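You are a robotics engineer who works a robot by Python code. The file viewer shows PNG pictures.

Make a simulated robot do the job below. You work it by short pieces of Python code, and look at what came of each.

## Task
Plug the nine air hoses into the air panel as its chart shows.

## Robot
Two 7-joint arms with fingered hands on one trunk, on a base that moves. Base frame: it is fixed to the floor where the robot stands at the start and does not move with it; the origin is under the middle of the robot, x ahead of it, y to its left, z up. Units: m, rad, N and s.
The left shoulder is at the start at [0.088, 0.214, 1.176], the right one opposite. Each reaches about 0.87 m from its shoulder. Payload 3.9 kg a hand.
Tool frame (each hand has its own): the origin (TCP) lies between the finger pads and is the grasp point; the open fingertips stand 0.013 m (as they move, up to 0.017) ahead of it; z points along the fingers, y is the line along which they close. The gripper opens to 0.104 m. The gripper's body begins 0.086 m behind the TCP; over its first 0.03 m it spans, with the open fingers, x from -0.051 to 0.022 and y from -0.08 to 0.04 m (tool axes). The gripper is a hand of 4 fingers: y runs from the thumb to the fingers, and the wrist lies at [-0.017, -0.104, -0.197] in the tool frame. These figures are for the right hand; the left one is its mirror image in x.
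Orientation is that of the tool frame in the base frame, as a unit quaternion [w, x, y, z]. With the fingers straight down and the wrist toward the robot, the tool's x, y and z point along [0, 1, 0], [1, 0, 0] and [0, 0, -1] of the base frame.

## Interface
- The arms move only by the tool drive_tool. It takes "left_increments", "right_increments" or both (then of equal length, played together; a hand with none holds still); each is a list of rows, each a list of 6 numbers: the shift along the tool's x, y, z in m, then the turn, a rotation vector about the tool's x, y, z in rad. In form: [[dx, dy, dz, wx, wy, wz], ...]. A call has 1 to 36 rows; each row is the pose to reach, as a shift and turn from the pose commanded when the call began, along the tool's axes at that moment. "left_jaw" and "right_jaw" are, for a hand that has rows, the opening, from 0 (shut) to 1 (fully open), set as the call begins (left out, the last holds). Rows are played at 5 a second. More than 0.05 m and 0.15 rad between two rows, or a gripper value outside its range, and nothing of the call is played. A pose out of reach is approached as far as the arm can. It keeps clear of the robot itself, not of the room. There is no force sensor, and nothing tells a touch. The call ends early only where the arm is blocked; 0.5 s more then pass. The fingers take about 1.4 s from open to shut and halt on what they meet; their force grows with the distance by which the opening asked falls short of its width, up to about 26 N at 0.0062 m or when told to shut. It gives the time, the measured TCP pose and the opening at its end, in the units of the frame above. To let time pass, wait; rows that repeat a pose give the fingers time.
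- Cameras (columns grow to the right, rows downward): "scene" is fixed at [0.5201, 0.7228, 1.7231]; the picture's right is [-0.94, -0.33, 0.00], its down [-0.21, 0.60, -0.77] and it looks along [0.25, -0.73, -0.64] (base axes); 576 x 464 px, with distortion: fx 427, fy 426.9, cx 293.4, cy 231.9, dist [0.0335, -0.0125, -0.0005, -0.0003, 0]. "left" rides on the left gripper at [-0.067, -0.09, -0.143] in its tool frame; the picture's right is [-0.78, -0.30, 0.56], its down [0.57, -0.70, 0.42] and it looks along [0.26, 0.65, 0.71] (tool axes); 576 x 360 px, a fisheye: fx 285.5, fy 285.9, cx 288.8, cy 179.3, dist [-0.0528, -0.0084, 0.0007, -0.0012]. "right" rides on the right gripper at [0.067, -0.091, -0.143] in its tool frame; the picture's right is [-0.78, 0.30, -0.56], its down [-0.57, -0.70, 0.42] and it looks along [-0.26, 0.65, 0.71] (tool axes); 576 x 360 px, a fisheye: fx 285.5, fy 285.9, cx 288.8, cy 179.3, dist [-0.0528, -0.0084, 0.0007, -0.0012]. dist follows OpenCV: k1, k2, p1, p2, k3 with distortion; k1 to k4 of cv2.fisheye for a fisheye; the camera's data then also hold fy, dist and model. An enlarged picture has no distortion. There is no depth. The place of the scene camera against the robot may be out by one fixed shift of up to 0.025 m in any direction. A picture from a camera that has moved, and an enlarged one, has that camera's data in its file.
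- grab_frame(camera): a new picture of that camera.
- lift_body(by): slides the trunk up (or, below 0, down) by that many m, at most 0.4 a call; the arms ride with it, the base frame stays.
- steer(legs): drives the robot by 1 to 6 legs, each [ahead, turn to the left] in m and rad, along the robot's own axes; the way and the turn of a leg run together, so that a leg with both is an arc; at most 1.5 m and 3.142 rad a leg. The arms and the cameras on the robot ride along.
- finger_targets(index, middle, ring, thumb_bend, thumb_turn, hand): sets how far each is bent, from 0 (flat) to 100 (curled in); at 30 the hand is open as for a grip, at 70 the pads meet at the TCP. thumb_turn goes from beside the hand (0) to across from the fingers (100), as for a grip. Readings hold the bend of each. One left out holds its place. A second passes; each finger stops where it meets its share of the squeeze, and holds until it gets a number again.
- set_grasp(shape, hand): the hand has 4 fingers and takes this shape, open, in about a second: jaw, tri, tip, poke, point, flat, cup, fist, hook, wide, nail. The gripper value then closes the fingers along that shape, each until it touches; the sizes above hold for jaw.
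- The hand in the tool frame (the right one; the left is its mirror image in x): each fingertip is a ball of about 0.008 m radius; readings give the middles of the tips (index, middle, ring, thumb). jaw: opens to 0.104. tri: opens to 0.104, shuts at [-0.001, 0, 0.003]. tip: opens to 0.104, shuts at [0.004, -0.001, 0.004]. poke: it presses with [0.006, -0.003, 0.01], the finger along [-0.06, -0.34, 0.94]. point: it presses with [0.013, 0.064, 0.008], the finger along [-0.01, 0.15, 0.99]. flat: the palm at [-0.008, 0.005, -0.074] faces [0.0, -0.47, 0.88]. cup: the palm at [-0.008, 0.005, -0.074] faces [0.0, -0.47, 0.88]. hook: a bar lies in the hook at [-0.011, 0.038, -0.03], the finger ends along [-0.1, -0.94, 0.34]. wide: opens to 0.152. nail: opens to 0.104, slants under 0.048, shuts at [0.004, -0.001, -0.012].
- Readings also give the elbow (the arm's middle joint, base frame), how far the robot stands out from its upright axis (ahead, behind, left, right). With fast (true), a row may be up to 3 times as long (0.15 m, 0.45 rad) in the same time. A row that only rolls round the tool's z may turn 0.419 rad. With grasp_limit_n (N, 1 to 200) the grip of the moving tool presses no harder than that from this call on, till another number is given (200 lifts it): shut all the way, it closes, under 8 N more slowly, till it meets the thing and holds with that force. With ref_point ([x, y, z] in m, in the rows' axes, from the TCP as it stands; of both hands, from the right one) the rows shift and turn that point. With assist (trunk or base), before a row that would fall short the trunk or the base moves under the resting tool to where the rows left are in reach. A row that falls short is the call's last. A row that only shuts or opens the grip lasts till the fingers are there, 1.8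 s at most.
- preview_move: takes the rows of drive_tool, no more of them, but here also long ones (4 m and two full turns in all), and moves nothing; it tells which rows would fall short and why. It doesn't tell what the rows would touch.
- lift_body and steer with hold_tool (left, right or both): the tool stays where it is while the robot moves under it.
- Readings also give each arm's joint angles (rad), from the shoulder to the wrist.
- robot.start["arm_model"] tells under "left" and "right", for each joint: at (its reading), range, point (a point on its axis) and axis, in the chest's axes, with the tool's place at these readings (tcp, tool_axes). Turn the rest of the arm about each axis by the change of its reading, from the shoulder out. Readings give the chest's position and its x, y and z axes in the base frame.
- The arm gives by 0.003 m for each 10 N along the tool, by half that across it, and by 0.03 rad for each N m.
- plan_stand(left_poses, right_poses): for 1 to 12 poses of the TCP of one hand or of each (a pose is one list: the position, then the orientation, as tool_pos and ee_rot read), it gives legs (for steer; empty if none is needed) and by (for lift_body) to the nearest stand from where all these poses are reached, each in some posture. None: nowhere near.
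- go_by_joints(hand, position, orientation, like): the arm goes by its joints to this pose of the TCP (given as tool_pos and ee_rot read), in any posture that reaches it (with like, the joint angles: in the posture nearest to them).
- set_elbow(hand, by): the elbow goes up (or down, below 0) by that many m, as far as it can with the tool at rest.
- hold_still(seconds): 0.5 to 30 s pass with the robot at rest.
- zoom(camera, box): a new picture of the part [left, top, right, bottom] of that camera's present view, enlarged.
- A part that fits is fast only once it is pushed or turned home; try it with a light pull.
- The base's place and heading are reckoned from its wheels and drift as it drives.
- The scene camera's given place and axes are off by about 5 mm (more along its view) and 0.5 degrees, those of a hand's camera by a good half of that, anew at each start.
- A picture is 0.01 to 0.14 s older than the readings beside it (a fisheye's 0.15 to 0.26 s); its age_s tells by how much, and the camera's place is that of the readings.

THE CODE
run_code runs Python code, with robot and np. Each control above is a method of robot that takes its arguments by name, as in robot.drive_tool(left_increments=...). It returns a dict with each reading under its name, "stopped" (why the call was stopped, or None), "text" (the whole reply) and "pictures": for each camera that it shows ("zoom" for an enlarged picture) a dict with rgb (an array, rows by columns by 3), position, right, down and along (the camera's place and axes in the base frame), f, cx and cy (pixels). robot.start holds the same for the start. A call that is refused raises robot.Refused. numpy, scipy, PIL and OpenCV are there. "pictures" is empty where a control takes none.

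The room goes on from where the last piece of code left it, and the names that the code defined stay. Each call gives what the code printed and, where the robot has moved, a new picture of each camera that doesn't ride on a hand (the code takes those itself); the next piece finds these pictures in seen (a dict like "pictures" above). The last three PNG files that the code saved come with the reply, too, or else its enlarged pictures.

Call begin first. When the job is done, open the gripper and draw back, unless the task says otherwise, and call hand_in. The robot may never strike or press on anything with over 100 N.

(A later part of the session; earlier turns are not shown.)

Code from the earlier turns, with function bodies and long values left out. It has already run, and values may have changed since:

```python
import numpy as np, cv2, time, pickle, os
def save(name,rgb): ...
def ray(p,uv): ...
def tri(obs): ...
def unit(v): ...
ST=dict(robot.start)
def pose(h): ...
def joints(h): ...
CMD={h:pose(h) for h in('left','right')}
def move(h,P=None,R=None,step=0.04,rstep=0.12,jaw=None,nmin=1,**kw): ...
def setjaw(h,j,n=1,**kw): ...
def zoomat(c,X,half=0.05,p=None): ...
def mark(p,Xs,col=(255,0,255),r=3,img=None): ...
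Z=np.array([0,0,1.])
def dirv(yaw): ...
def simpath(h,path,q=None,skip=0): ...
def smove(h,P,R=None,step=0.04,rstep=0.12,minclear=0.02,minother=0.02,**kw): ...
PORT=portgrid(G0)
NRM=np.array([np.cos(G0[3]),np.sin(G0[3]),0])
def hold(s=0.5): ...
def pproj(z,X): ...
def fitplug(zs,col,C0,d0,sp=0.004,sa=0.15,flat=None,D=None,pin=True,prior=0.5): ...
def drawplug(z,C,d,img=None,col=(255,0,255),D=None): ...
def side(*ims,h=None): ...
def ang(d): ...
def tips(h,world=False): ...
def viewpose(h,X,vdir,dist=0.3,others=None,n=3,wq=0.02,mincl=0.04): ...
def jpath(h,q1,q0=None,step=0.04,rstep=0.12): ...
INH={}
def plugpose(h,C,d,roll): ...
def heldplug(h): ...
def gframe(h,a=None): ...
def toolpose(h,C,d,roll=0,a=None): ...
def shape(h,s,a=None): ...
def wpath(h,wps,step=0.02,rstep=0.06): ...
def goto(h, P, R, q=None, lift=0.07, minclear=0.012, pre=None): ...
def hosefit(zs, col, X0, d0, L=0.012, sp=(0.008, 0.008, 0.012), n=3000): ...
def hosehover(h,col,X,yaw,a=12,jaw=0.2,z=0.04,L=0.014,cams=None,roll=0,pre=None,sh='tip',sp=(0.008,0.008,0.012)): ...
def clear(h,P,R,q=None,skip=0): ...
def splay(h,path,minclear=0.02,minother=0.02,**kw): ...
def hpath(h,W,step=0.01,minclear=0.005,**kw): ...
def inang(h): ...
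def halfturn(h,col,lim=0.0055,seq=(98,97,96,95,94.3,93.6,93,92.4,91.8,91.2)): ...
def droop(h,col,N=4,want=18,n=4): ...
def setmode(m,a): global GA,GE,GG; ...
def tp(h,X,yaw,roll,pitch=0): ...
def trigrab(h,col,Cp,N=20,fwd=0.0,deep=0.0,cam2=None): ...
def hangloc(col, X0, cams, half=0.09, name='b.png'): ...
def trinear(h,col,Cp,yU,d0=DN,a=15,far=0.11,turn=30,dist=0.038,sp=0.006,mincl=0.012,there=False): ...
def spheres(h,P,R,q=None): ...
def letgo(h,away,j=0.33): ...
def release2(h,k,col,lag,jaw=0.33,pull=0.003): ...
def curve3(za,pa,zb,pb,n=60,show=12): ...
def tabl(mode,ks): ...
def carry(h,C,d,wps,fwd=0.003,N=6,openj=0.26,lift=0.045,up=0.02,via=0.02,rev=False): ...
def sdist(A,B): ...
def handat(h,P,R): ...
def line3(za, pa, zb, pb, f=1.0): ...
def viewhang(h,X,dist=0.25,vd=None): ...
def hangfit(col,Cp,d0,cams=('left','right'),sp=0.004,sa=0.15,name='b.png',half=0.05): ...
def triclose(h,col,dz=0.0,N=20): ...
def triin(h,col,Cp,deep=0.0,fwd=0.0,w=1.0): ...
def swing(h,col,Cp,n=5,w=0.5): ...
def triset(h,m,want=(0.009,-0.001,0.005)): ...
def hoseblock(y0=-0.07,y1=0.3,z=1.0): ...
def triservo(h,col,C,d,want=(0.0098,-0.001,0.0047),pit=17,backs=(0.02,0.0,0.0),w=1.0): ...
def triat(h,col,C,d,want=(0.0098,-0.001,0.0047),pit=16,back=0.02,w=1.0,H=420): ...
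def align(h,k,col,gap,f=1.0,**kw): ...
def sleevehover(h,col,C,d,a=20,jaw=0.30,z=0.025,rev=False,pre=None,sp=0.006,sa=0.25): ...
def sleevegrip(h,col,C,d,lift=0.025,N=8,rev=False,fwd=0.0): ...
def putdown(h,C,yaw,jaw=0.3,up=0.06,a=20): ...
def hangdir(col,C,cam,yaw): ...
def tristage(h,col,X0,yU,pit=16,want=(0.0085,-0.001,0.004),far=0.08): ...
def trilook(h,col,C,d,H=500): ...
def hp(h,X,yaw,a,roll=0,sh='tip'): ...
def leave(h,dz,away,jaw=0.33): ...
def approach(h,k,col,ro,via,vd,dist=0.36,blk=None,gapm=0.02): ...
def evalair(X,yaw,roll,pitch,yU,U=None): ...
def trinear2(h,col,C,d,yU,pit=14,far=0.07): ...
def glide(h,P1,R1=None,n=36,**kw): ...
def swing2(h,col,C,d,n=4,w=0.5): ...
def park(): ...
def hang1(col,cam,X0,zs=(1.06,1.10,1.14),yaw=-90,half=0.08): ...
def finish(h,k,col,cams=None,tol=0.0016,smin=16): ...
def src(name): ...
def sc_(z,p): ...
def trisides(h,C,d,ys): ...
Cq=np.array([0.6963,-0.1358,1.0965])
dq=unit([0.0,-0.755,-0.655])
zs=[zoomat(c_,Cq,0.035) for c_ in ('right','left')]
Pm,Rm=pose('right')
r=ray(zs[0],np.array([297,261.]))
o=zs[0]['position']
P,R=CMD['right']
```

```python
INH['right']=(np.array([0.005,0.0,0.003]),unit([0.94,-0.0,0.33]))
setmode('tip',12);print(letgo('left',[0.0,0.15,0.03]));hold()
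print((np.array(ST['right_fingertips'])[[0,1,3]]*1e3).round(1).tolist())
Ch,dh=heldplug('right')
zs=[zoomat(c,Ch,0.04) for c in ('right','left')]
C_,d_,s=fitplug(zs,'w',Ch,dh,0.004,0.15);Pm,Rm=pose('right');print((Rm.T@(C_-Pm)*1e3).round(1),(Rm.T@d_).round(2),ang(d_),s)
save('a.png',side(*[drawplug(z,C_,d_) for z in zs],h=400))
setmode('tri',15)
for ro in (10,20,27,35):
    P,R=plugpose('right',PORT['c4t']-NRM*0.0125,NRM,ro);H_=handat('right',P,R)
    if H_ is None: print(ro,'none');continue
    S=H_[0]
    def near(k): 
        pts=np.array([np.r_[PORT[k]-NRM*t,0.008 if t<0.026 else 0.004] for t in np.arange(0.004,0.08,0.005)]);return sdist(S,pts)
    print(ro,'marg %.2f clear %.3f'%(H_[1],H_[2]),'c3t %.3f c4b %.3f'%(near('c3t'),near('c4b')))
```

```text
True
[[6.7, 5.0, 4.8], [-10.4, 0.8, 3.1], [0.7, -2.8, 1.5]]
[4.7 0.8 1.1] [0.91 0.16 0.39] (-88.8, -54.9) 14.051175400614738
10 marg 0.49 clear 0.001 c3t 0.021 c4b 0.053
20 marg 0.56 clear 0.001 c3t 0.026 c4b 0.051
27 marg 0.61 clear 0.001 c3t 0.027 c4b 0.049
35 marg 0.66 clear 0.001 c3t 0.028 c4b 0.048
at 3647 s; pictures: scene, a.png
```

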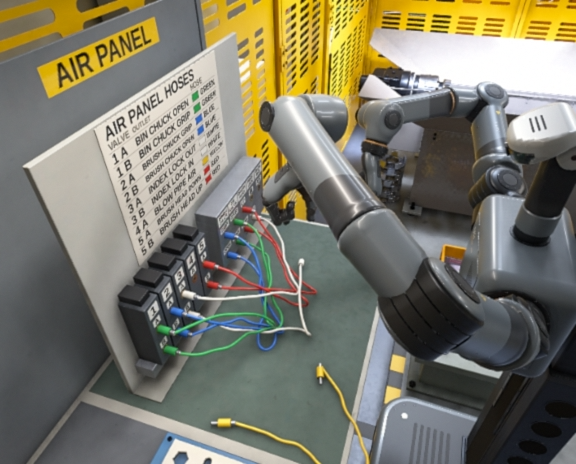

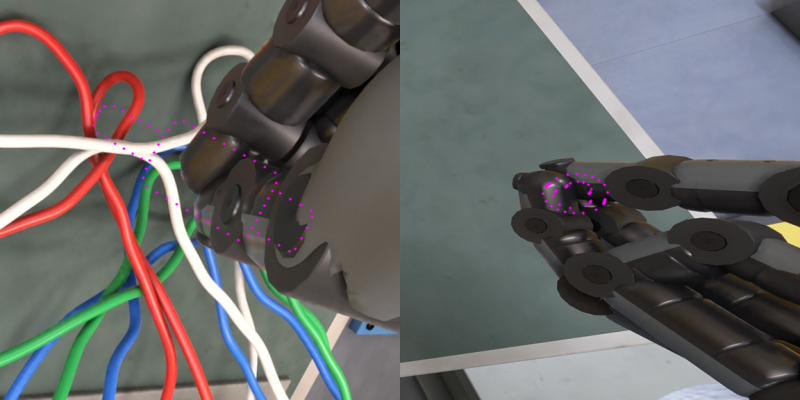

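```python
setjaw('right',0.3)
P,R=CMD['right'];smove('right',P+np.array([0,-0.08,0.08]),R)
park()
za=zoomat('scene',np.array([0.76,-0.06,0.9]),0.12);save('a.png',za['rgb'])
```

```text
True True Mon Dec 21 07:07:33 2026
at 3658 s; pictures: scene, o.png, b.png, a.png
```

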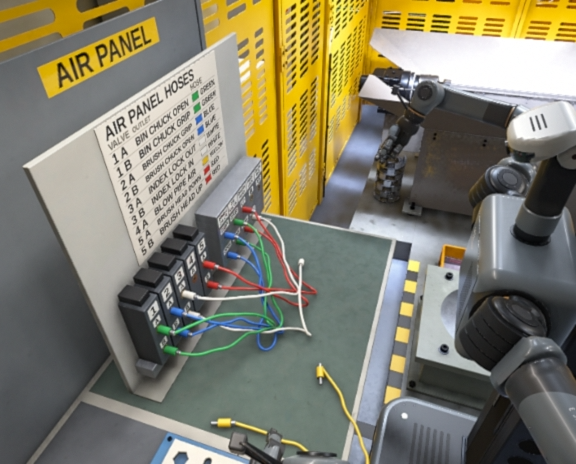

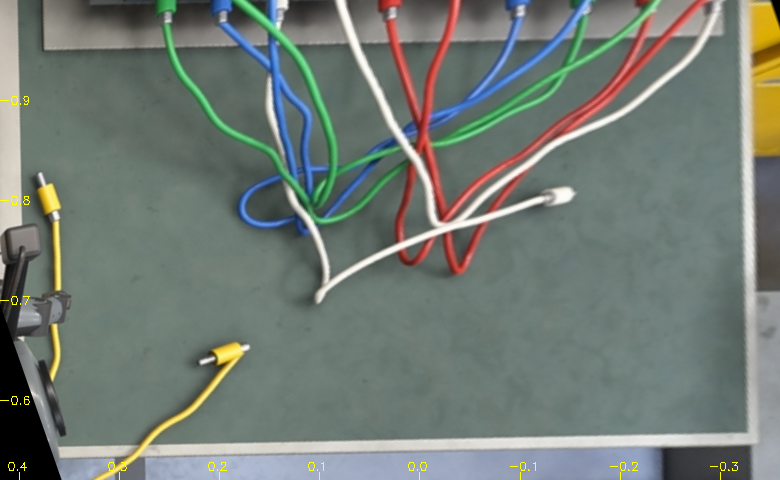

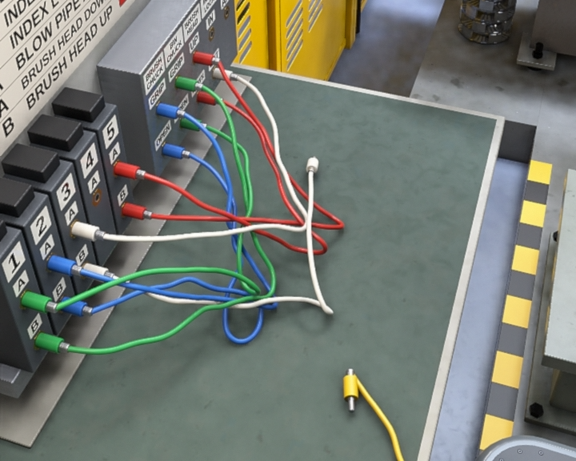

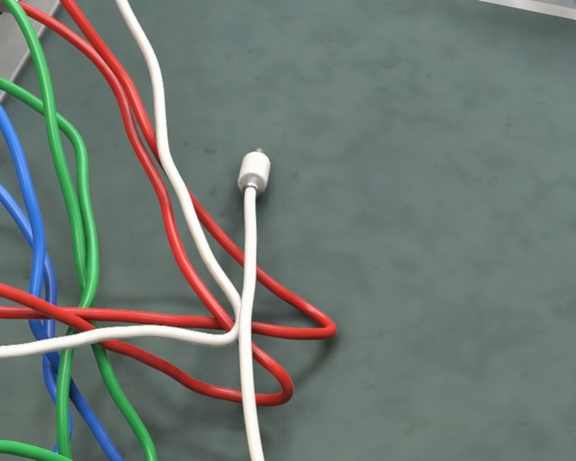

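```python
Xv=np.array([0.76,-0.03,0.91])
Po,Ro,qo=viewpose('right',Xv,[-0.55,-0.72,0.4],0.36,others=hoseblock(-0.25,0.3,1.05),n=4)
print(splay('right',jpath('right',qo),minclear=0.015,minother=0.012))
shape('left','tip',22);setjaw('left',0.24)
P,R=toolpose('left',np.array([0.745,0.02,1.03]),dirv(-72),22)
print(goto('left',P,R));hold()
za=zoomat('left',Xv,0.1);zb=zoomat('right',Xv,0.11)
save('a.png',side(za['rgb'],zb['rgb'],h=576));print(za['position'],zb['position'])
```

```text
view right cost 0.007 dir [-0.48 -0.78  0.4 ] dist 0.37 q [ 1.11  1.94 -1.59  2.25  0.31  0.95  0.76] P [ 0.678 -0.159  1.041]
True
True
[ 0.7379 -0.0058  1.2117] [ 0.5893 -0.3159  1.0593]
at 3672 s; pictures: scene, a.png
```

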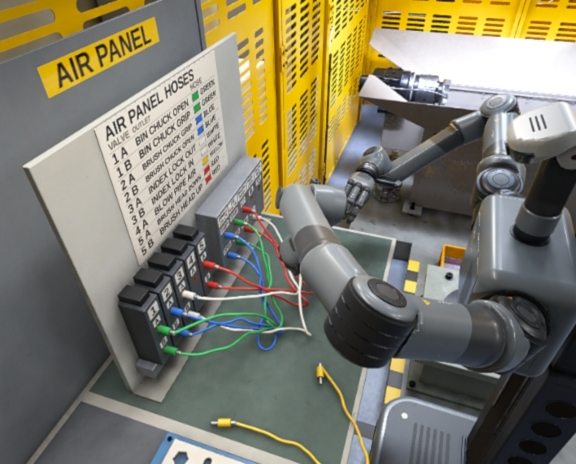

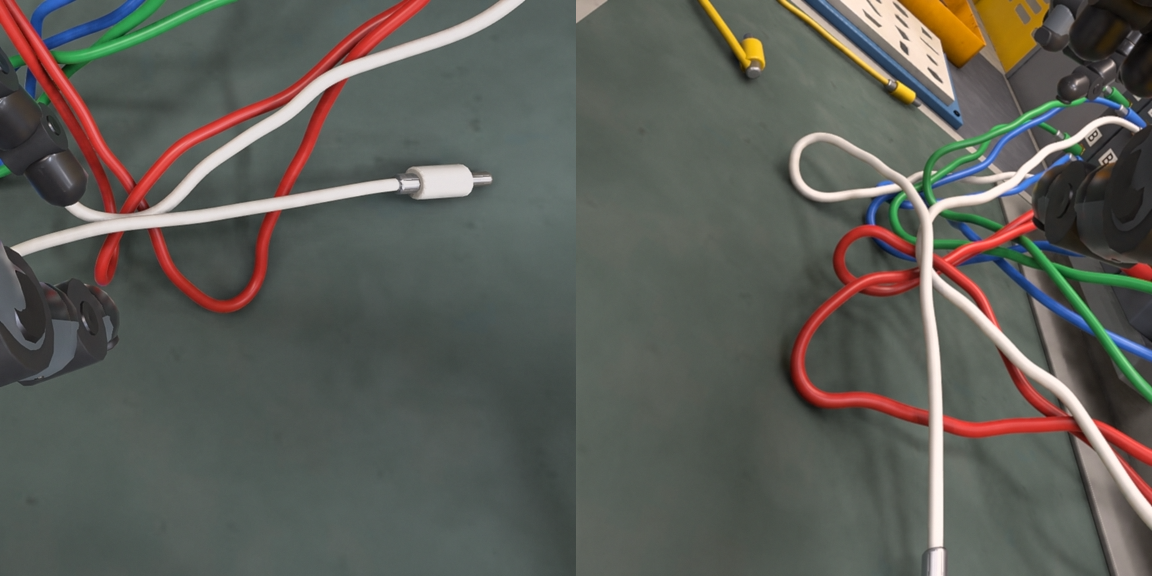

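```python
pa=[(398,185),(340,194),(280,203),(220,213),(160,221),(110,227),(60,238),(15,250)]
pb=[(936-576,547),(937-576,480),(935-576,410),(930-576,340),(925-576,280),(925-576,230),(918-576,200),(900-576,180),(870-576,160)]
Wc=curve3(za,pa,zb,pb,show=16)
zsn=zoomat('scene',Xv,0.12)
save('a.png',side(mark(za,Wc,r=2),mark(zb,Wc,r=2),mark(zsn,Wc,r=2),h=430))
```

```text
(800,-108,875) (797,-98,880) (793,-85,885) (789,-73,888) (785,-61,892) (781,-50,895) (777,-38,898) (774,-26,901) (770,-15,904) (767,-4,908) (763,8,912) (760,19,914) (757,30,915) (753,41,914) (748,53,910) (744,66,905)
at 3672 s; pictures: a.png
```

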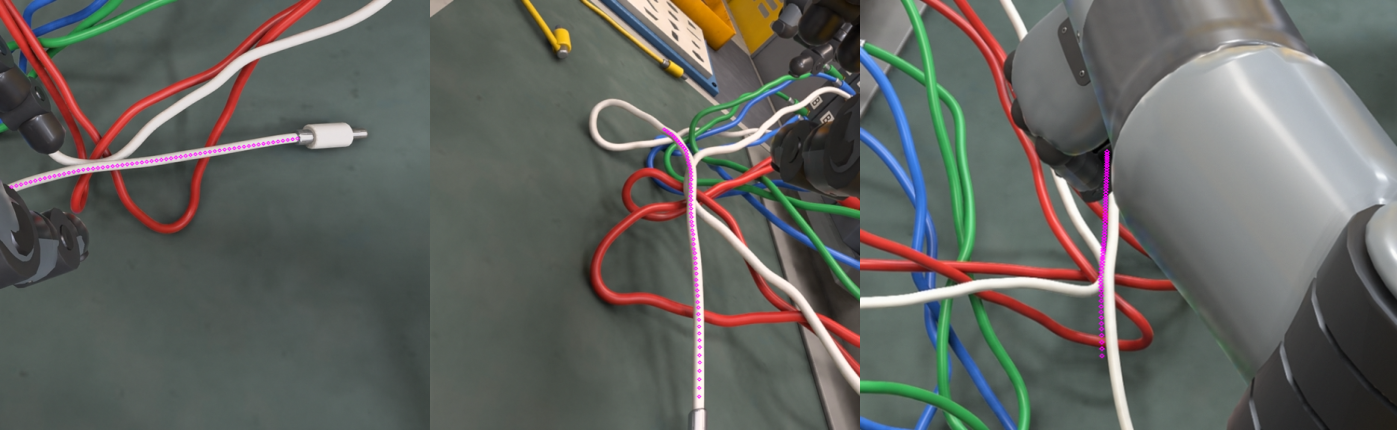

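```python
X=np.array([0.755,0.035,0.914])
X1,d1=hosehover('left','w',X,-70,a=12,roll=10,cams=['left','right'],z=0.035,jaw=0.2,L=0.014,sp=(0.006,0.006,0.01))
```

```text
hose [0.7517 0.0338 0.9167] (-74.9, 9.3) score 2.2
at 3675 s; pictures: scene, a.png
```

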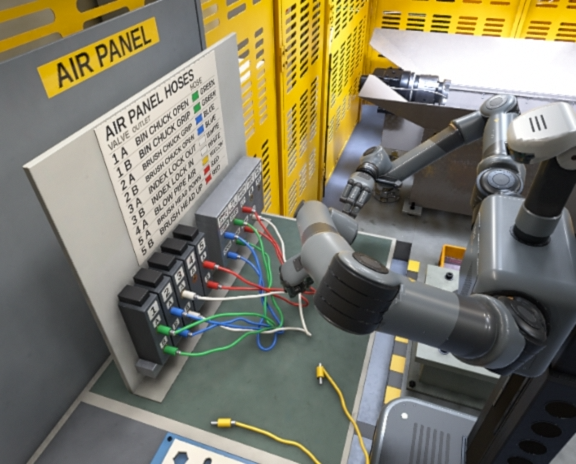

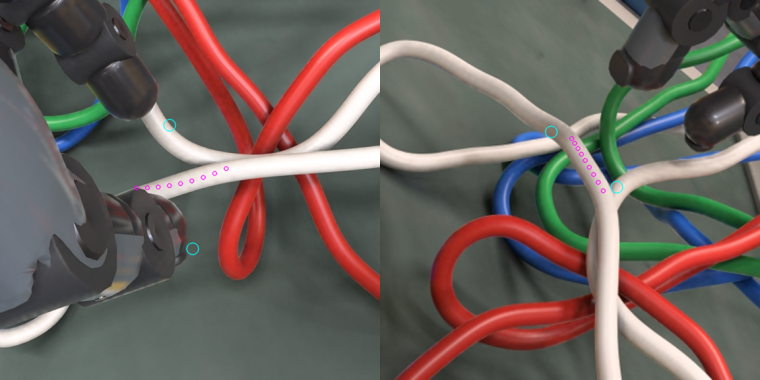

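```python
P,R=CMD['left'];smove('left',P+np.array([-0.02,0.03,0.10]),R);hold()
Cg=np.array([0.806,-0.128,0.867])
zs=[zoomat(c,Cg,0.045) for c in ('left','right')]
C,d,s=fitplug(zs,'w',Cg,unit(dirv(-73)-Z*0.4),0.006,0.2);print(C,ang(d),s)
save('b.png',side(*[drawplug(z,C,d) for z in zs],h=300))
P,R=CMD['left'];smove('left',P+np.array([-0.02,0.08,0.0]),R)
C2,d2=sleevehover('right','w',C,d,a=20,jaw=0.28,z=0.035,rev=True,pre=[0,-0.03,0.05])
print(C2,ang(d2) if d2 is not None else None)
```

```text
[ 0.8051 -0.1322  0.8613] (-76.4, -18.2) 31.158628523349762
plug [ 0.8083 -0.1349  0.86  ] (-85.6, 0.7) score 22.1
[ 0.8083 -0.1349  0.86  ] (-85.6, 0.7)
at 3693 s; pictures: scene, b.png, a.png
```

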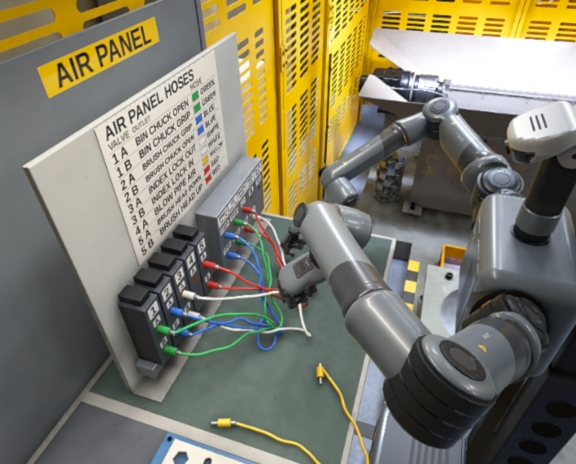

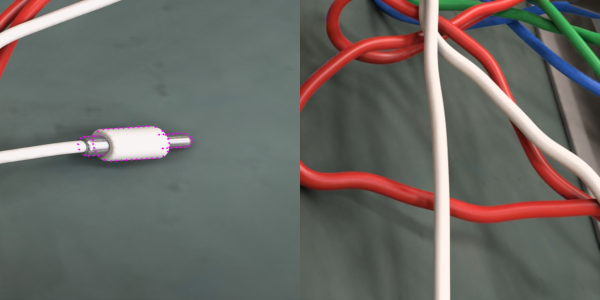

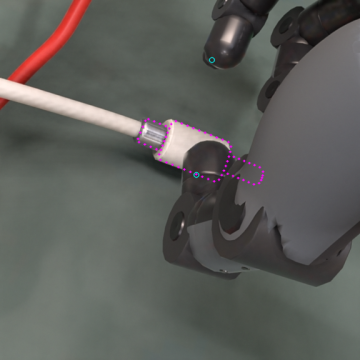

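```python
s=sleevegrip('right','w',np.array([0.8066,-0.134,0.86]),dirv(-78),lift=0.025,N=10,rev=True,fwd=-0.001)
print((tips('right').ravel()*1e3).round(1))
```

```text
touch lag [np.float64(0.2), np.float64(0.4), np.float64(1.0)] tips z [0.86   0.8606]
width 0.0105 0.0105
inhand [  6.9   0.7 -15.2] [-0.94  0.32 -0.07] score 27 tips [  9.    9.9 -12.6   1.6 -16.1 -13. ]
[  9.    9.9 -12.6   1.6 -16.1 -13. ]
at 3701 s; pictures: scene, g.png
```

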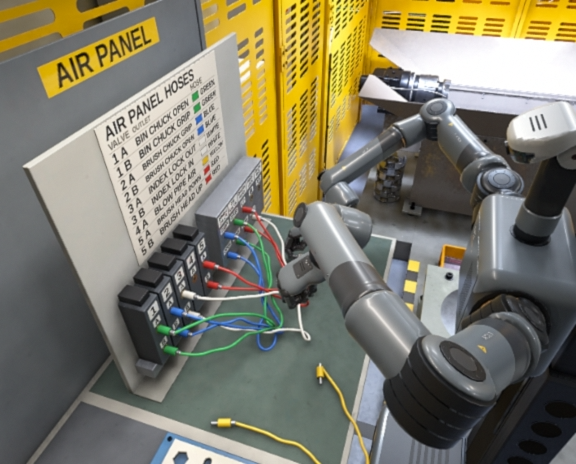

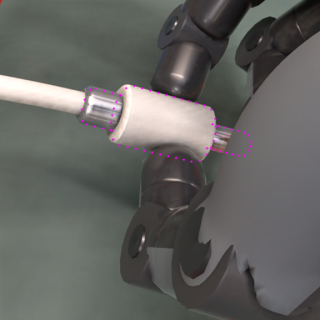

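```python
setmode('nail',20)
hpath('right',[((0.78,-0.145,0.94),100,3),((0.715,-0.17,0.975),98,8)],minclear=0.003);hold()
print((tips('right').ravel()*1e3).round(1))
X=np.array([0.715,-0.058,0.945])
X1,d1=hosehover('left','w',X,-92,a=22,roll=28,cams=['left','right'],z=0.06,jaw=0.24,L=0.02,sp=(0.012,0.012,0.018))
```

```text
moved True
[  9.    9.9 -12.6   1.6 -16.1 -13. ]
hose [ 0.7126 -0.0579  0.9434] (-96.7, 20.6) score 2.8
at 3711 s; pictures: scene, a.png
```

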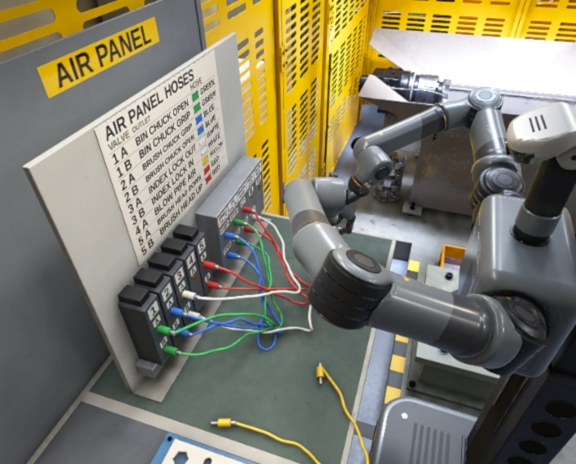

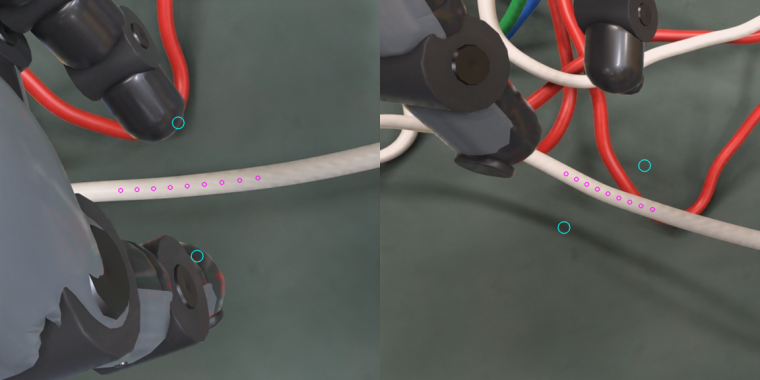

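```python
setmode('tip',25)
Xp=X1-d1*0.012
P,R=toolpose('left',Xp,dirv(-96),18);U_=R@gframe('left')[2]
print(smove('left',P+U_*0.025,R,step=0.012,minclear=0.005,minother=0.008) and smove('left',P,R,step=0.008,minclear=0.005,minother=0.008));hold()
zs=[zoomat(c,Xp,0.045) for c in ('left','right')]
X2,d2,s,Xs=hosefit(zs,'w',Xp,dirv(-96),0.014,(0.006,0.006,0.008));print(X2,ang(d2),s)
T=tips('left',True);print(T,T.mean(0))
save('a.png',side(*[mark(z_,T,(0,255,255),20,mark(z_,Xs,r=3)) for z_ in zs],h=400))
```

```text
True
[ 0.7087 -0.0462  0.9575] (-97.5, 6.1) 2.0504089398017618
[[ 0.7316 -0.0506  0.9338]
 [ 0.6923 -0.0467  0.9458]] [ 0.7119 -0.0486  0.9398]
at 3718 s; pictures: scene, a.png
```

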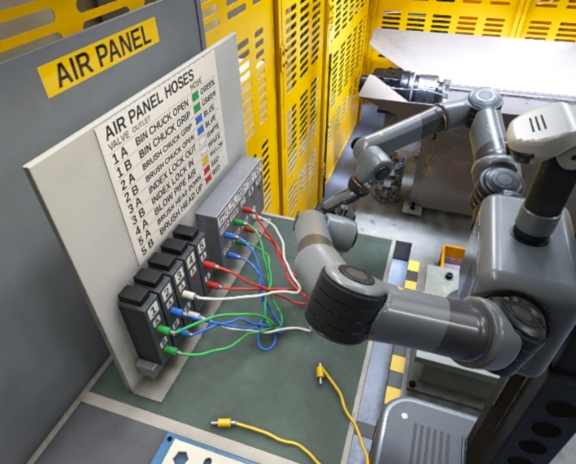

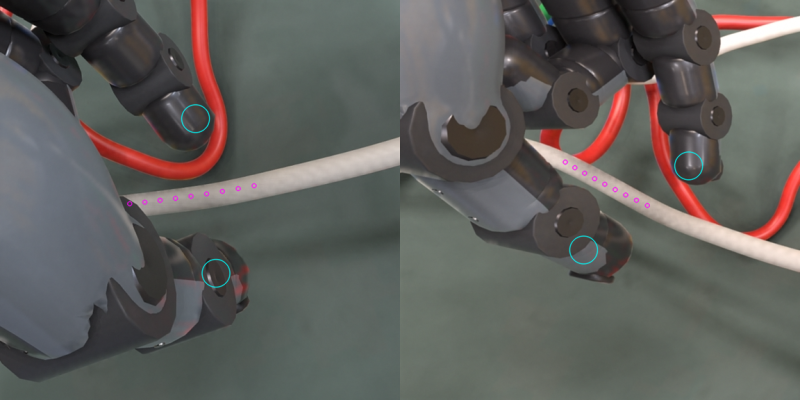

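```python
P,R=CMD['left']
move('left',P-U_*0.001,R,step=0.005);setjaw('left',0.0,grasp_limit_n=14);hold()
print((tips('left').ravel()*1e3).round(1))
save('a.png',side(*[zoomat(c,Xp,0.05)['rgb'] for c in ('left','right')],h=400))
```

```text
[-6.8 -1.8  1.5  5.   1.6  2.8]
at 3723 s; pictures: scene, a.png
```

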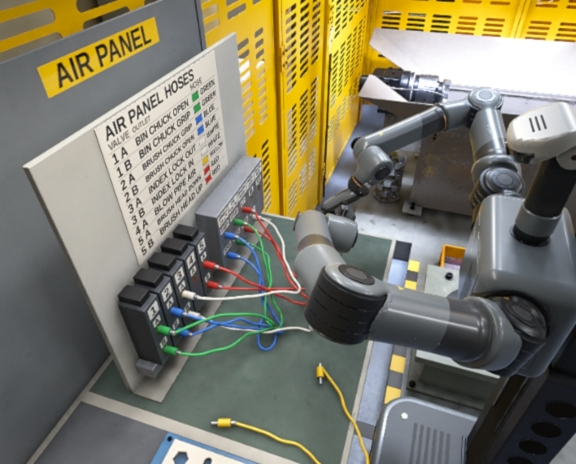

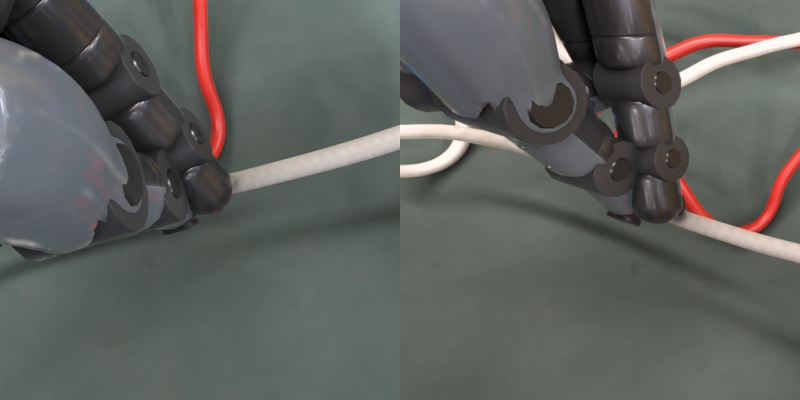

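```python
setjaw('left',0.24);hold()
P,R=CMD['left']
move('left',P-U_*0.007,R,step=0.005);hold()
z1=[zoomat(c,Xp,0.05)['rgb'] for c in ('left','right')]
setjaw('left',0.0,grasp_limit_n=14);hold()
print((tips('left').ravel()*1e3).round(1))
save('a.png',side(*z1,*[zoomat(c,Xp,0.05)['rgb'] for c in ('left','right')],h=330))
```

```text
[-6.5  5.3  4.8  0.2 -8.6  4.4]
at 3733 s; pictures: scene, a.png
```

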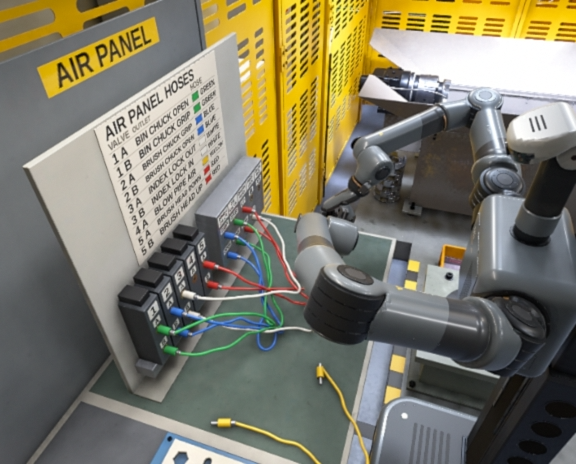

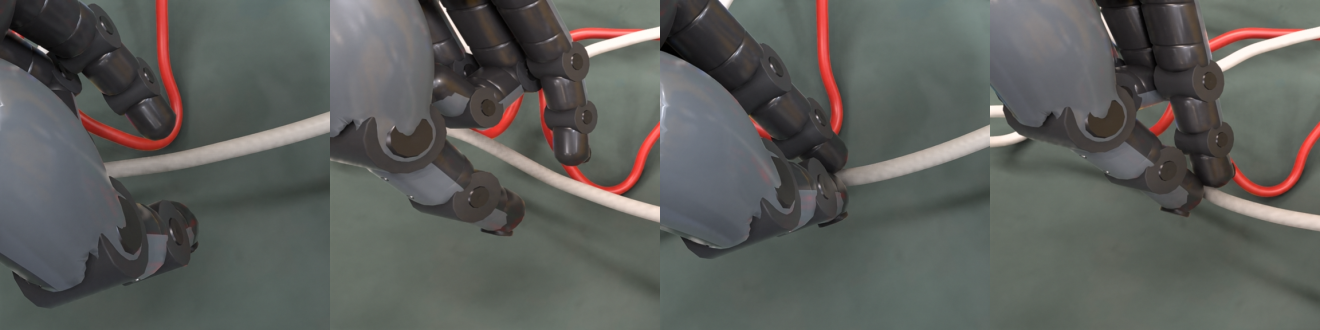

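```python
setjaw('left',0.2);hold()
P,R=CMD['left']
move('left',P-U_*0.005,R,step=0.005);hold()
setjaw('left',0.0,grasp_limit_n=14);hold()
print((tips('left').ravel()*1e3).round(1))
save('a.png',side(*[zoomat(c,Xp,0.04)['rgb'] for c in ('left','right')],h=400))
```

```text
[-6.9  7.4  4.8 -0.2 -9.9  5.4]
at 3740 s; pictures: scene, a.png
```

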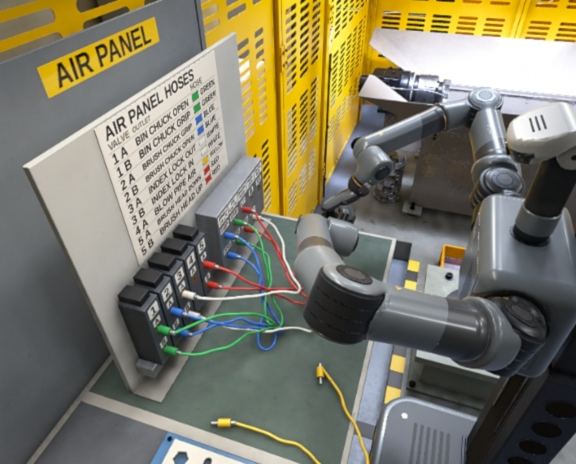

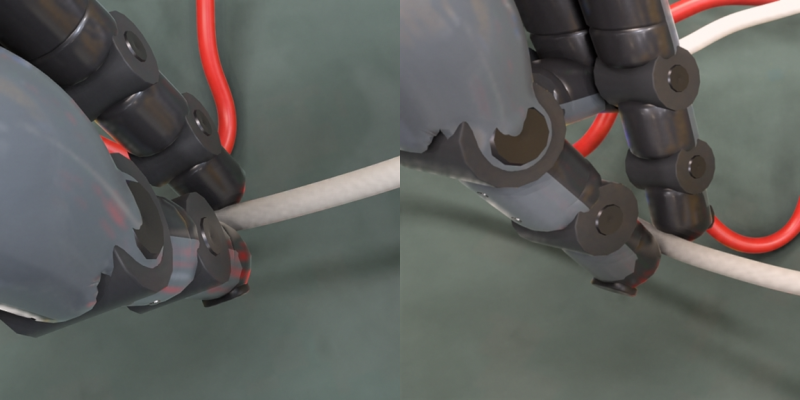

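```python
print(leave('right',0.03,[0.03,-0.12,0.02],jaw=0.33));hold()
setmode('tip',12)
hpath('left',[((0.70,-0.04,1.02),-94,20,5),((0.72,-0.03,1.15),-90,20,-12)]);hold(1.0)
print((tips('left').ravel()*1e3).round(1))
X0=np.array([0.71,-0.11,1.07])
zs=[zoomat(c,X0,0.08) for c in ('left','right')]
save('a.png',side(*[z['rgb'] for z in zs],h=400))
```

```text
(True, True, True)
moved True
[-6.7  8.6  5.  -0.2 -9.9  5.4]
at 3756 s; pictures: scene, a.png
```

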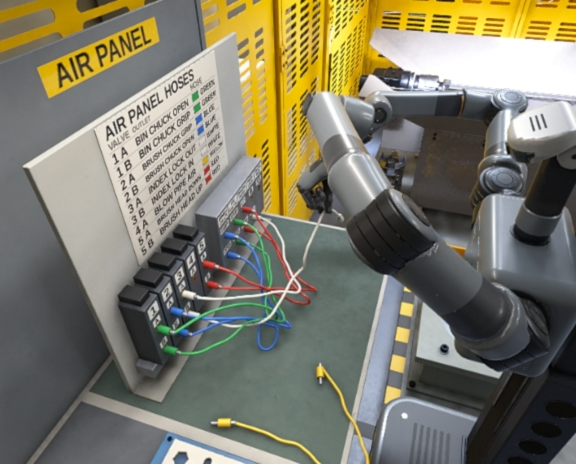

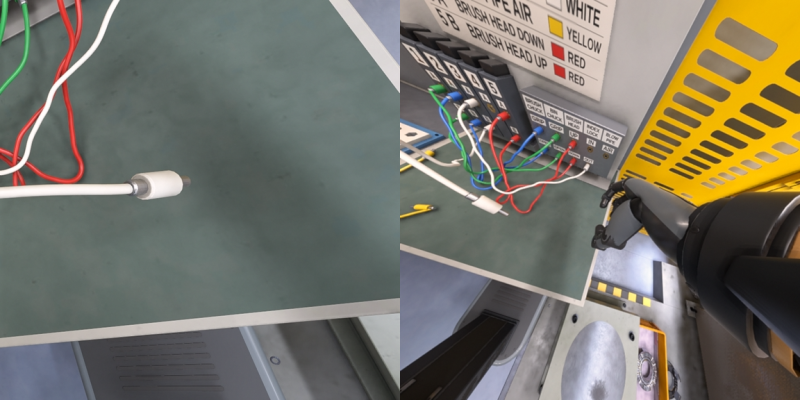

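```python
C,e=tri([(zs[0],sc_(zs[0],[158,185])),(zs[1],sc_(zs[1],[87,204]))]);print(C,e)
zs=[zoomat(c,C,0.045) for c in ('left','right')]
best=None
for p_ in (-30,-50,-70):
    f=fitplug(zs,'w',C,dirv(-92)*np.cos(np.radians(p_))+Z*np.sin(np.radians(p_)),0.005,0.2)
    if best is None or f[2]>best[2]: best=f
C,d,s=best;print(C,ang(d),s,'helper ray',unit(C-zs[0]['position']).round(2))
save('a.png',side(*[drawplug(z,C,d) for z in zs],h=300))
trisides('right',C,d,(-100,-112,-130,-150))
```

```text
[ 0.6994 -0.1224  1.0655] [0.0008501452968617261, 0.0008501452968617541]
[ 0.6991 -0.1223  1.0625] (-95.9, -53.7) 29.81184509396553 helper ray [ 0.03 -0.02 -1.  ]
-100 [-0.17 -0.79  0.59] marg 0.50 clear 0.158 other 0.065 [ 1.63  1.45 -1.62  1.78 -0.42  1.5   0.4 ]
-112 [-0.41 -0.72  0.56] marg 0.58 clear 0.201 other 0.064 [ 1.15  1.54 -1.01  1.93 -0.64  1.34  0.64]
-130 [-0.7  -0.55  0.45] marg 0.37 clear 0.200 other 0.063 [-0.42  2.11  0.48  2.15 -0.42  0.85  0.54]
-150 [-0.9  -0.31  0.3 ] marg 0.12 clear 0.192 other 0.062 [ 0.93  1.89 -0.72  2.39 -1.07  0.67  1.21]
at 3756 s; pictures: a.png
```

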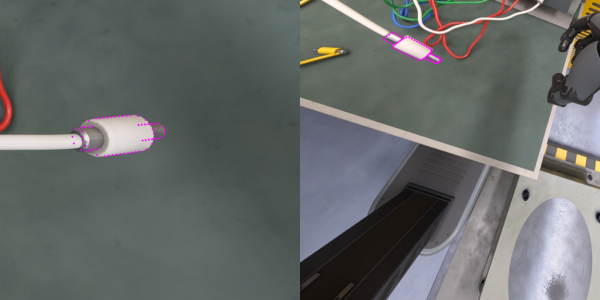

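```python
C2,d2=trinear2('right','w',C,d,-130,pit=13)
```

```text
both [ 0.6998 -0.1205  1.0652] [-0.05 -0.64 -0.77] 34
  one [ 0.6986 -0.1196  1.0648] [-0.07 -0.64 -0.77] 46
  one [ 0.6998 -0.1208  1.0638] [-0.05 -0.6  -0.8 ] 37
at 3770 s; pictures: scene, b.png
```

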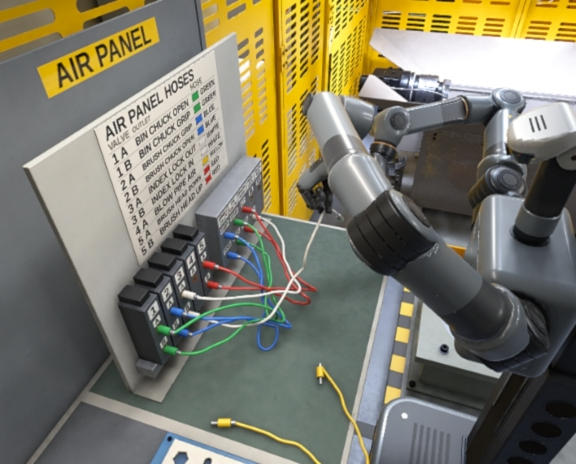

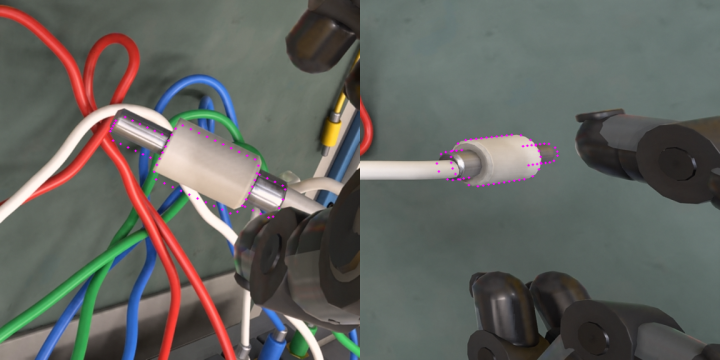

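```python
Cq=np.array([0.699,-0.1198,1.0648]);dq=unit([-0.06,-0.63,-0.775])
triat('right','w',Cq,dq,want=(0.005,-0.001,0.0035),pit=13)
setjaw('right',0.24);hold();trilook('right','w',Cq,dq,576)
```

```text
in hand [6.2 0.3 1.9] [ 0.98 -0.    0.22] 33
  in hand [6.5 0.5 2.1] [0.97 0.02 0.25] 26
  in hand [6.2 0.3 1.5] [ 0.98 -0.    0.22] 29 ray [-0.34  0.5   0.8 ]
  in hand [5.7 0.2 1.7] [ 0.98 -0.08  0.18] 24 ray [0.65 0.38 0.66]
at 3774 s; pictures: scene, a.png
```

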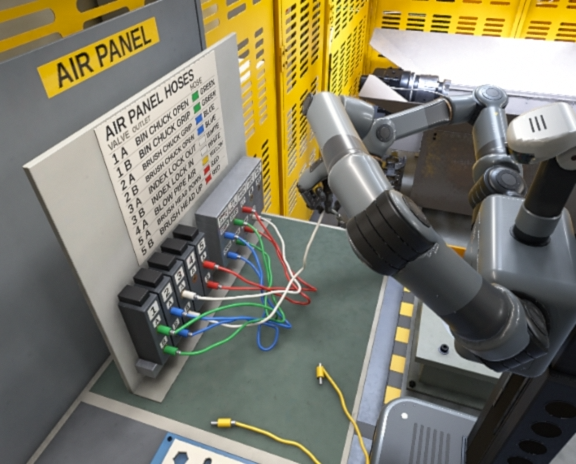

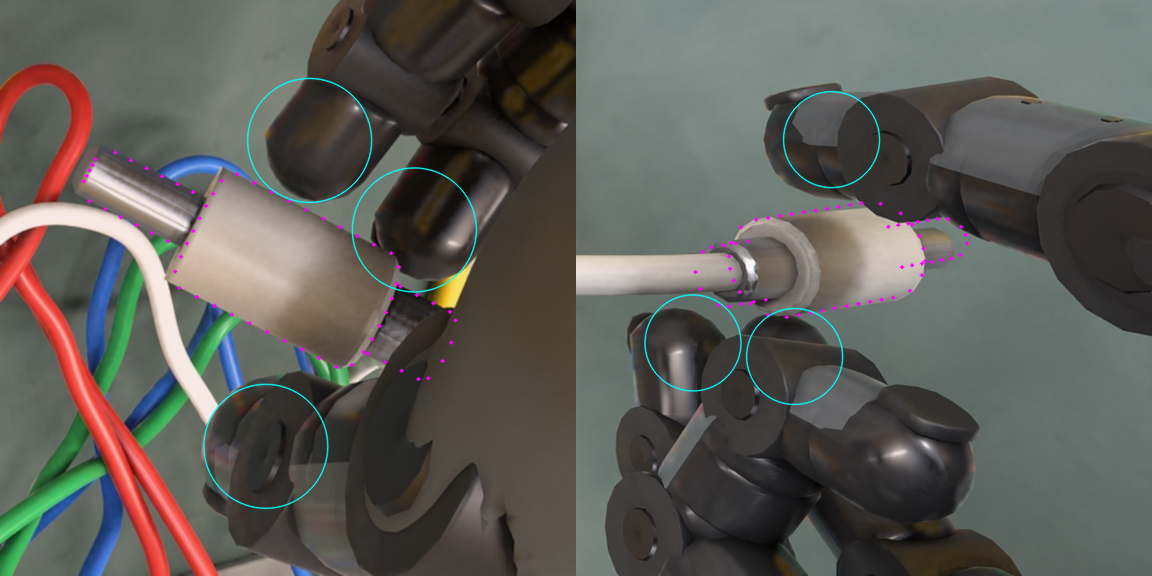

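```python
P,R=CMD['right'];move('right',P+R@np.array([0.0012,0.0,-0.001]),R);hold()
s=triclose('right','w',0,N=20)
for i in range(2):
    hold(1.5);print(ST['right_gripper_width'],(np.array(ST['right_fingertips'])[[0,1,3]]*1e3).round(1).tolist())
trilook('right','w',Cq,dq,576)
```

```text
w 0.0062 [[7.7, 10.9, 4.2], [-10.4, 8.9, 4.5], [-1.3, -14.5, 3.7]]
inhand [ 6.3 -2.9  4.1] [0.98 0.02 0.21] score 17 tips [  7.7  10.9   4.2  -1.3 -14.5   3.7]
0.0054 [[7.7, 10.9, 4.2], [-10.4, 8.9, 4.5], [-1.3, -14.5, 3.7]]
0.0054 [[7.7, 11.1, 4.4], [-10.4, 8.9, 4.5], [-1.3, -14.5, 3.7]]
  in hand [ 2.8 -0.2  5.2] [ 0.97 -0.03  0.23] 21 ray [-0.34  0.49  0.8 ]
  in hand [3.4 1.6 3.6] [0.98 0.01 0.21] 16 ray [0.65 0.38 0.66]
at 3780 s; pictures: scene, g.png, a.png
```

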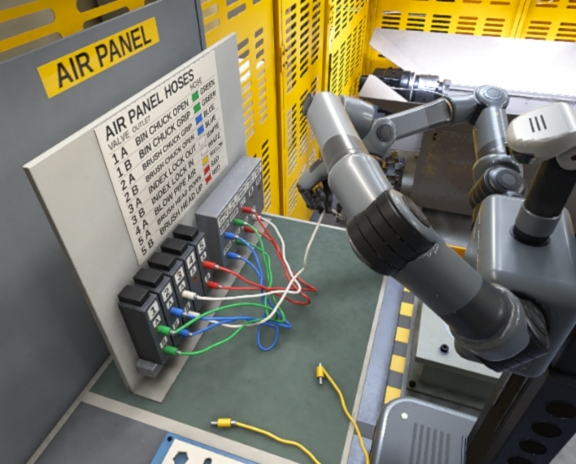

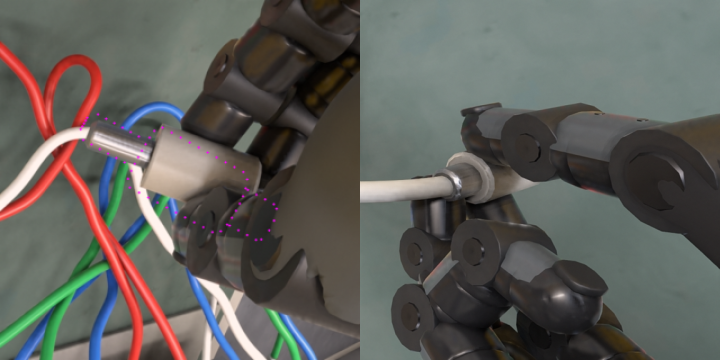

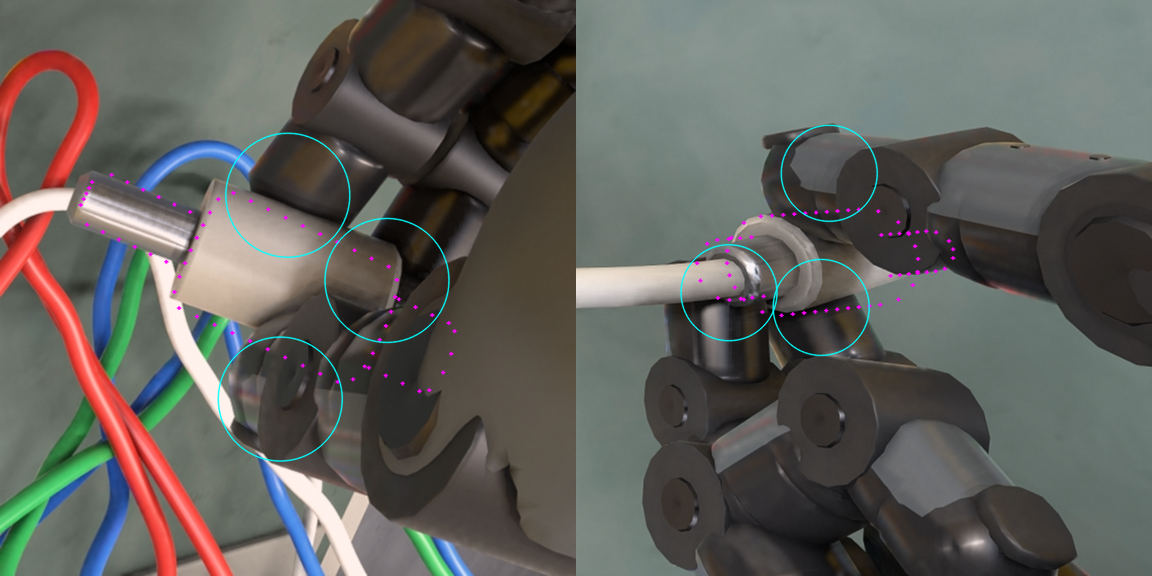

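```python
INH['right']=(np.array([0.005,-0.0015,0.002]),unit([0.96,-0.1,0.25]))
setjaw('left',0.33);hold(1.0)
T=(np.array(ST['right_fingertips'])[[0,1,3]]*1e3).round(1);print(T.tolist())
if T[0,1]-T[2,1]>23:
    setmode('tip',12);print(letgo('left',[0.0,0.15,0.03]));hold()
print((np.array(ST['right_fingertips'])[[0,1,3]]*1e3).round(1).tolist())
Ch,dh=heldplug('right')
zs=[zoomat(c,Ch,0.04) for c in ('right','left')]
C_,d_,s=fitplug(zs,'w',Ch,dh,0.004,0.15);Pm,Rm=pose('right');print((Rm.T@(C_-Pm)*1e3).round(1),(Rm.T@d_).round(2),ang(d_),s)
save('a.png',side(*[drawplug(z,C_,d_) for z in zs],h=400))
```

```text
[[7.7, 11.1, 4.4], [-10.4, 8.9, 4.5], [0.3, -14.2, 2.8]]
True
[[7.7, 11.1, 4.4], [-10.4, 8.9, 4.5], [0.3, -14.2, 2.8]]
[5.9 2.4 9.8] [0.89 0.19 0.42] (-97.4, -67.5) 29.218395471572876
at 3786 s; pictures: scene, a.png
```

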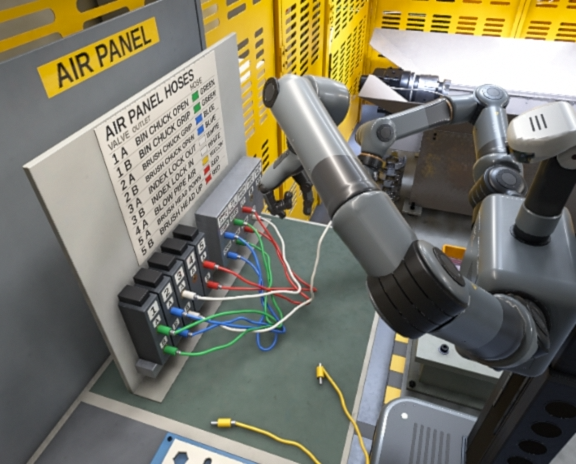

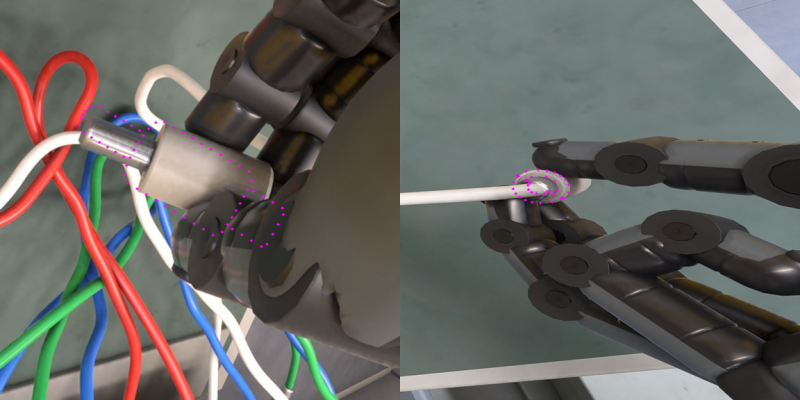

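```python
P,R=CMD['left'];print(smove('left',P+np.array([-0.03,0.12,0.0]),R))
INH['right']=(np.array([0.004,-0.0015,0.002]),unit([0.98,-0.1,0.15]));setmode('tri',15)
W=[plugpose('right',np.array([0.73,-0.14,1.06]),unit([0.55,-0.7,-0.35]),25),plugpose('right',np.array([0.80,-0.16,1.07]),NRM,27)]
path=wpath('right',W,0.008,0.05);print(simpath('right',path))
print(splay('right',path,minclear=0.008,minother=0.015));hold()
print((np.array(ST['right_fingertips'])[[0,1,3]]*1e3).round(1).tolist())
Ch,dh=heldplug('right')
oth=np.vstack([spheres('right',*CMD['right'],joints('right')),hoseblock(-0.25,0.3,1.05)])
Po,Ro,qo=viewpose('left',Ch,[-0.1,0.92,0.35],0.33,others=oth,n=4)
print(splay('left',jpath('left',qo),minclear=0.015,minother=0.012));hold()
zs=[zoomat(c,Ch,0.04) for c in ('right','left')]
C_,d_,s=fitplug(zs,'w',Ch,dh,0.003,0.2);Pm,Rm=pose('right');print((Rm.T@(C_-Pm)*1e3).round(1),(Rm.T@d_).round(2),ang(d_),s)
save('a.png',side(*[drawplug(z,C_,d_) for z in zs],h=500))
```

```text
True
{'err': np.float64(0.0), 'marg': 0.27, 'clear': (0.16, (3, 12)), 'other': 0.24, 'jump': 0.09, 'q': array([ 1.97,  1.26, -1.7 ,  1.66, -1.29,  1.63, -0.71])}
True
[[7.7, 11.1, 4.4], [-10.4, 8.9, 4.5], [0.4, -15.7, 2.8]]
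view left cost 0.001 dir [-0.1   0.93  0.35] dist 0.33 q [ 0.85  1.27 -0.74  2.06 -1.27  0.71 -0.79] P [ 0.756 -0.006  1.092]
True
[4.8 0.1 6.6] [ 0.96 -0.08  0.26] (3.3, -6.0) 25.137224704027176
at 3805 s; pictures: scene, a.png
```

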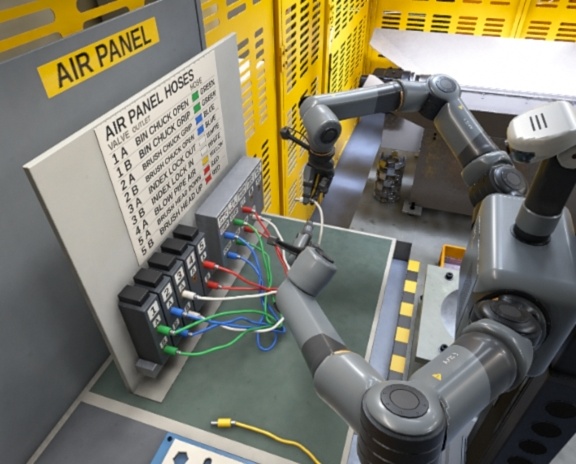

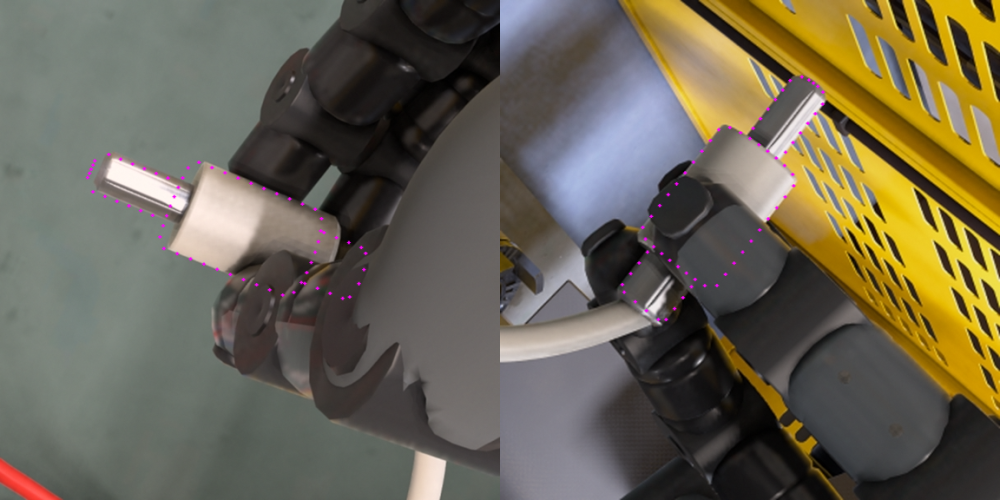

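```python
INH['right']=(np.array([0.0042,-0.001,0.0045]),unit([0.96,-0.1,0.26]))
print(approach('right','c4t','w',27,via=[((0.86,-0.18,1.055),27)],vd=[-0.42,0.78,0.46],blk=hoseblock(-0.25,0.3,1.05)))
```

```text
[  7.7  11.1   4.4 -10.4   8.9   4.5  -1.3 -15.9   3.4]
view left cost 0.000 dir [-0.42  0.78  0.46] dist 0.36 q [ 1.63  1.27 -1.64  1.98 -0.45  0.48 -1.22] P [ 0.766 -0.062  1.104]
 reg right [0. 0. 0.] q 0.19; reg left [-0.1  1.5 -2.6] q 0.55;
 tip gap 17.1 left -0.9 up 0.3 | yaw -4.5 pitch -2.3 | score 23 | inhand [ 5.4 -2.3  3.6] [ 0.97 -0.01  0.26]
True
at 3814 s; pictures: scene, a.png
```

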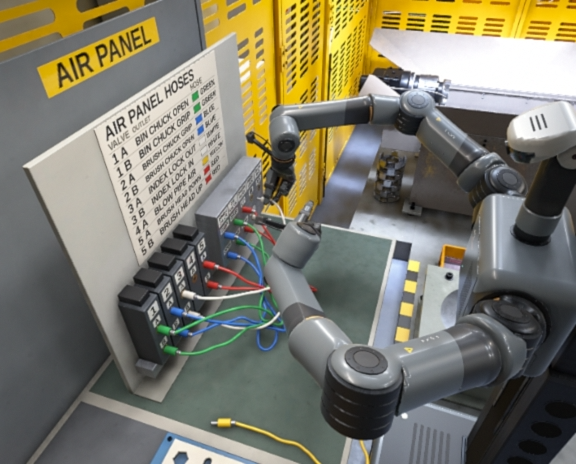

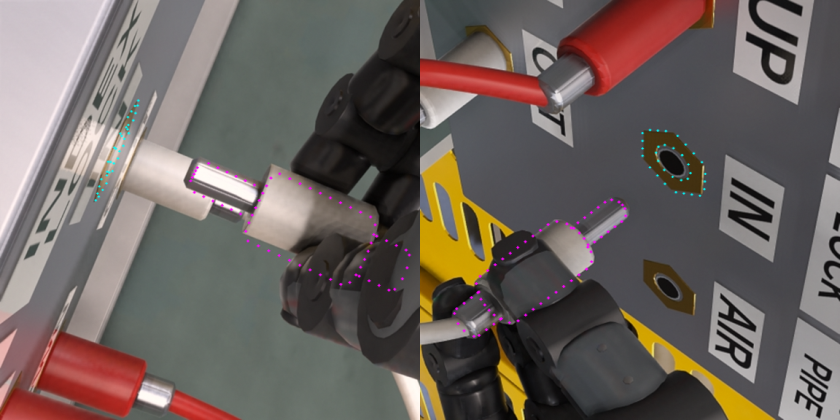

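```python
h,k,col='right','c4t','w'
zs=[zoomat(c,PORT[k]-NRM*0.022,0.036) for c in ('right','left')]
save('a.png',side(*[z['rgb'] for z in zs],h=576))
print([pproj(z,PORT[k][None]).round(1) for z in zs]);print(zs[0]['position'],clear(h,*pose(h),joints(h)))
```

```text
[array([[153.9, 209.3]], dtype=float32), array([[369.8, 223. ]], dtype=float32)]
[ 0.9608 -0.1839  1.2025] (0.03621203551578412, (2, 0))
at 3814 s; pictures: a.png
```

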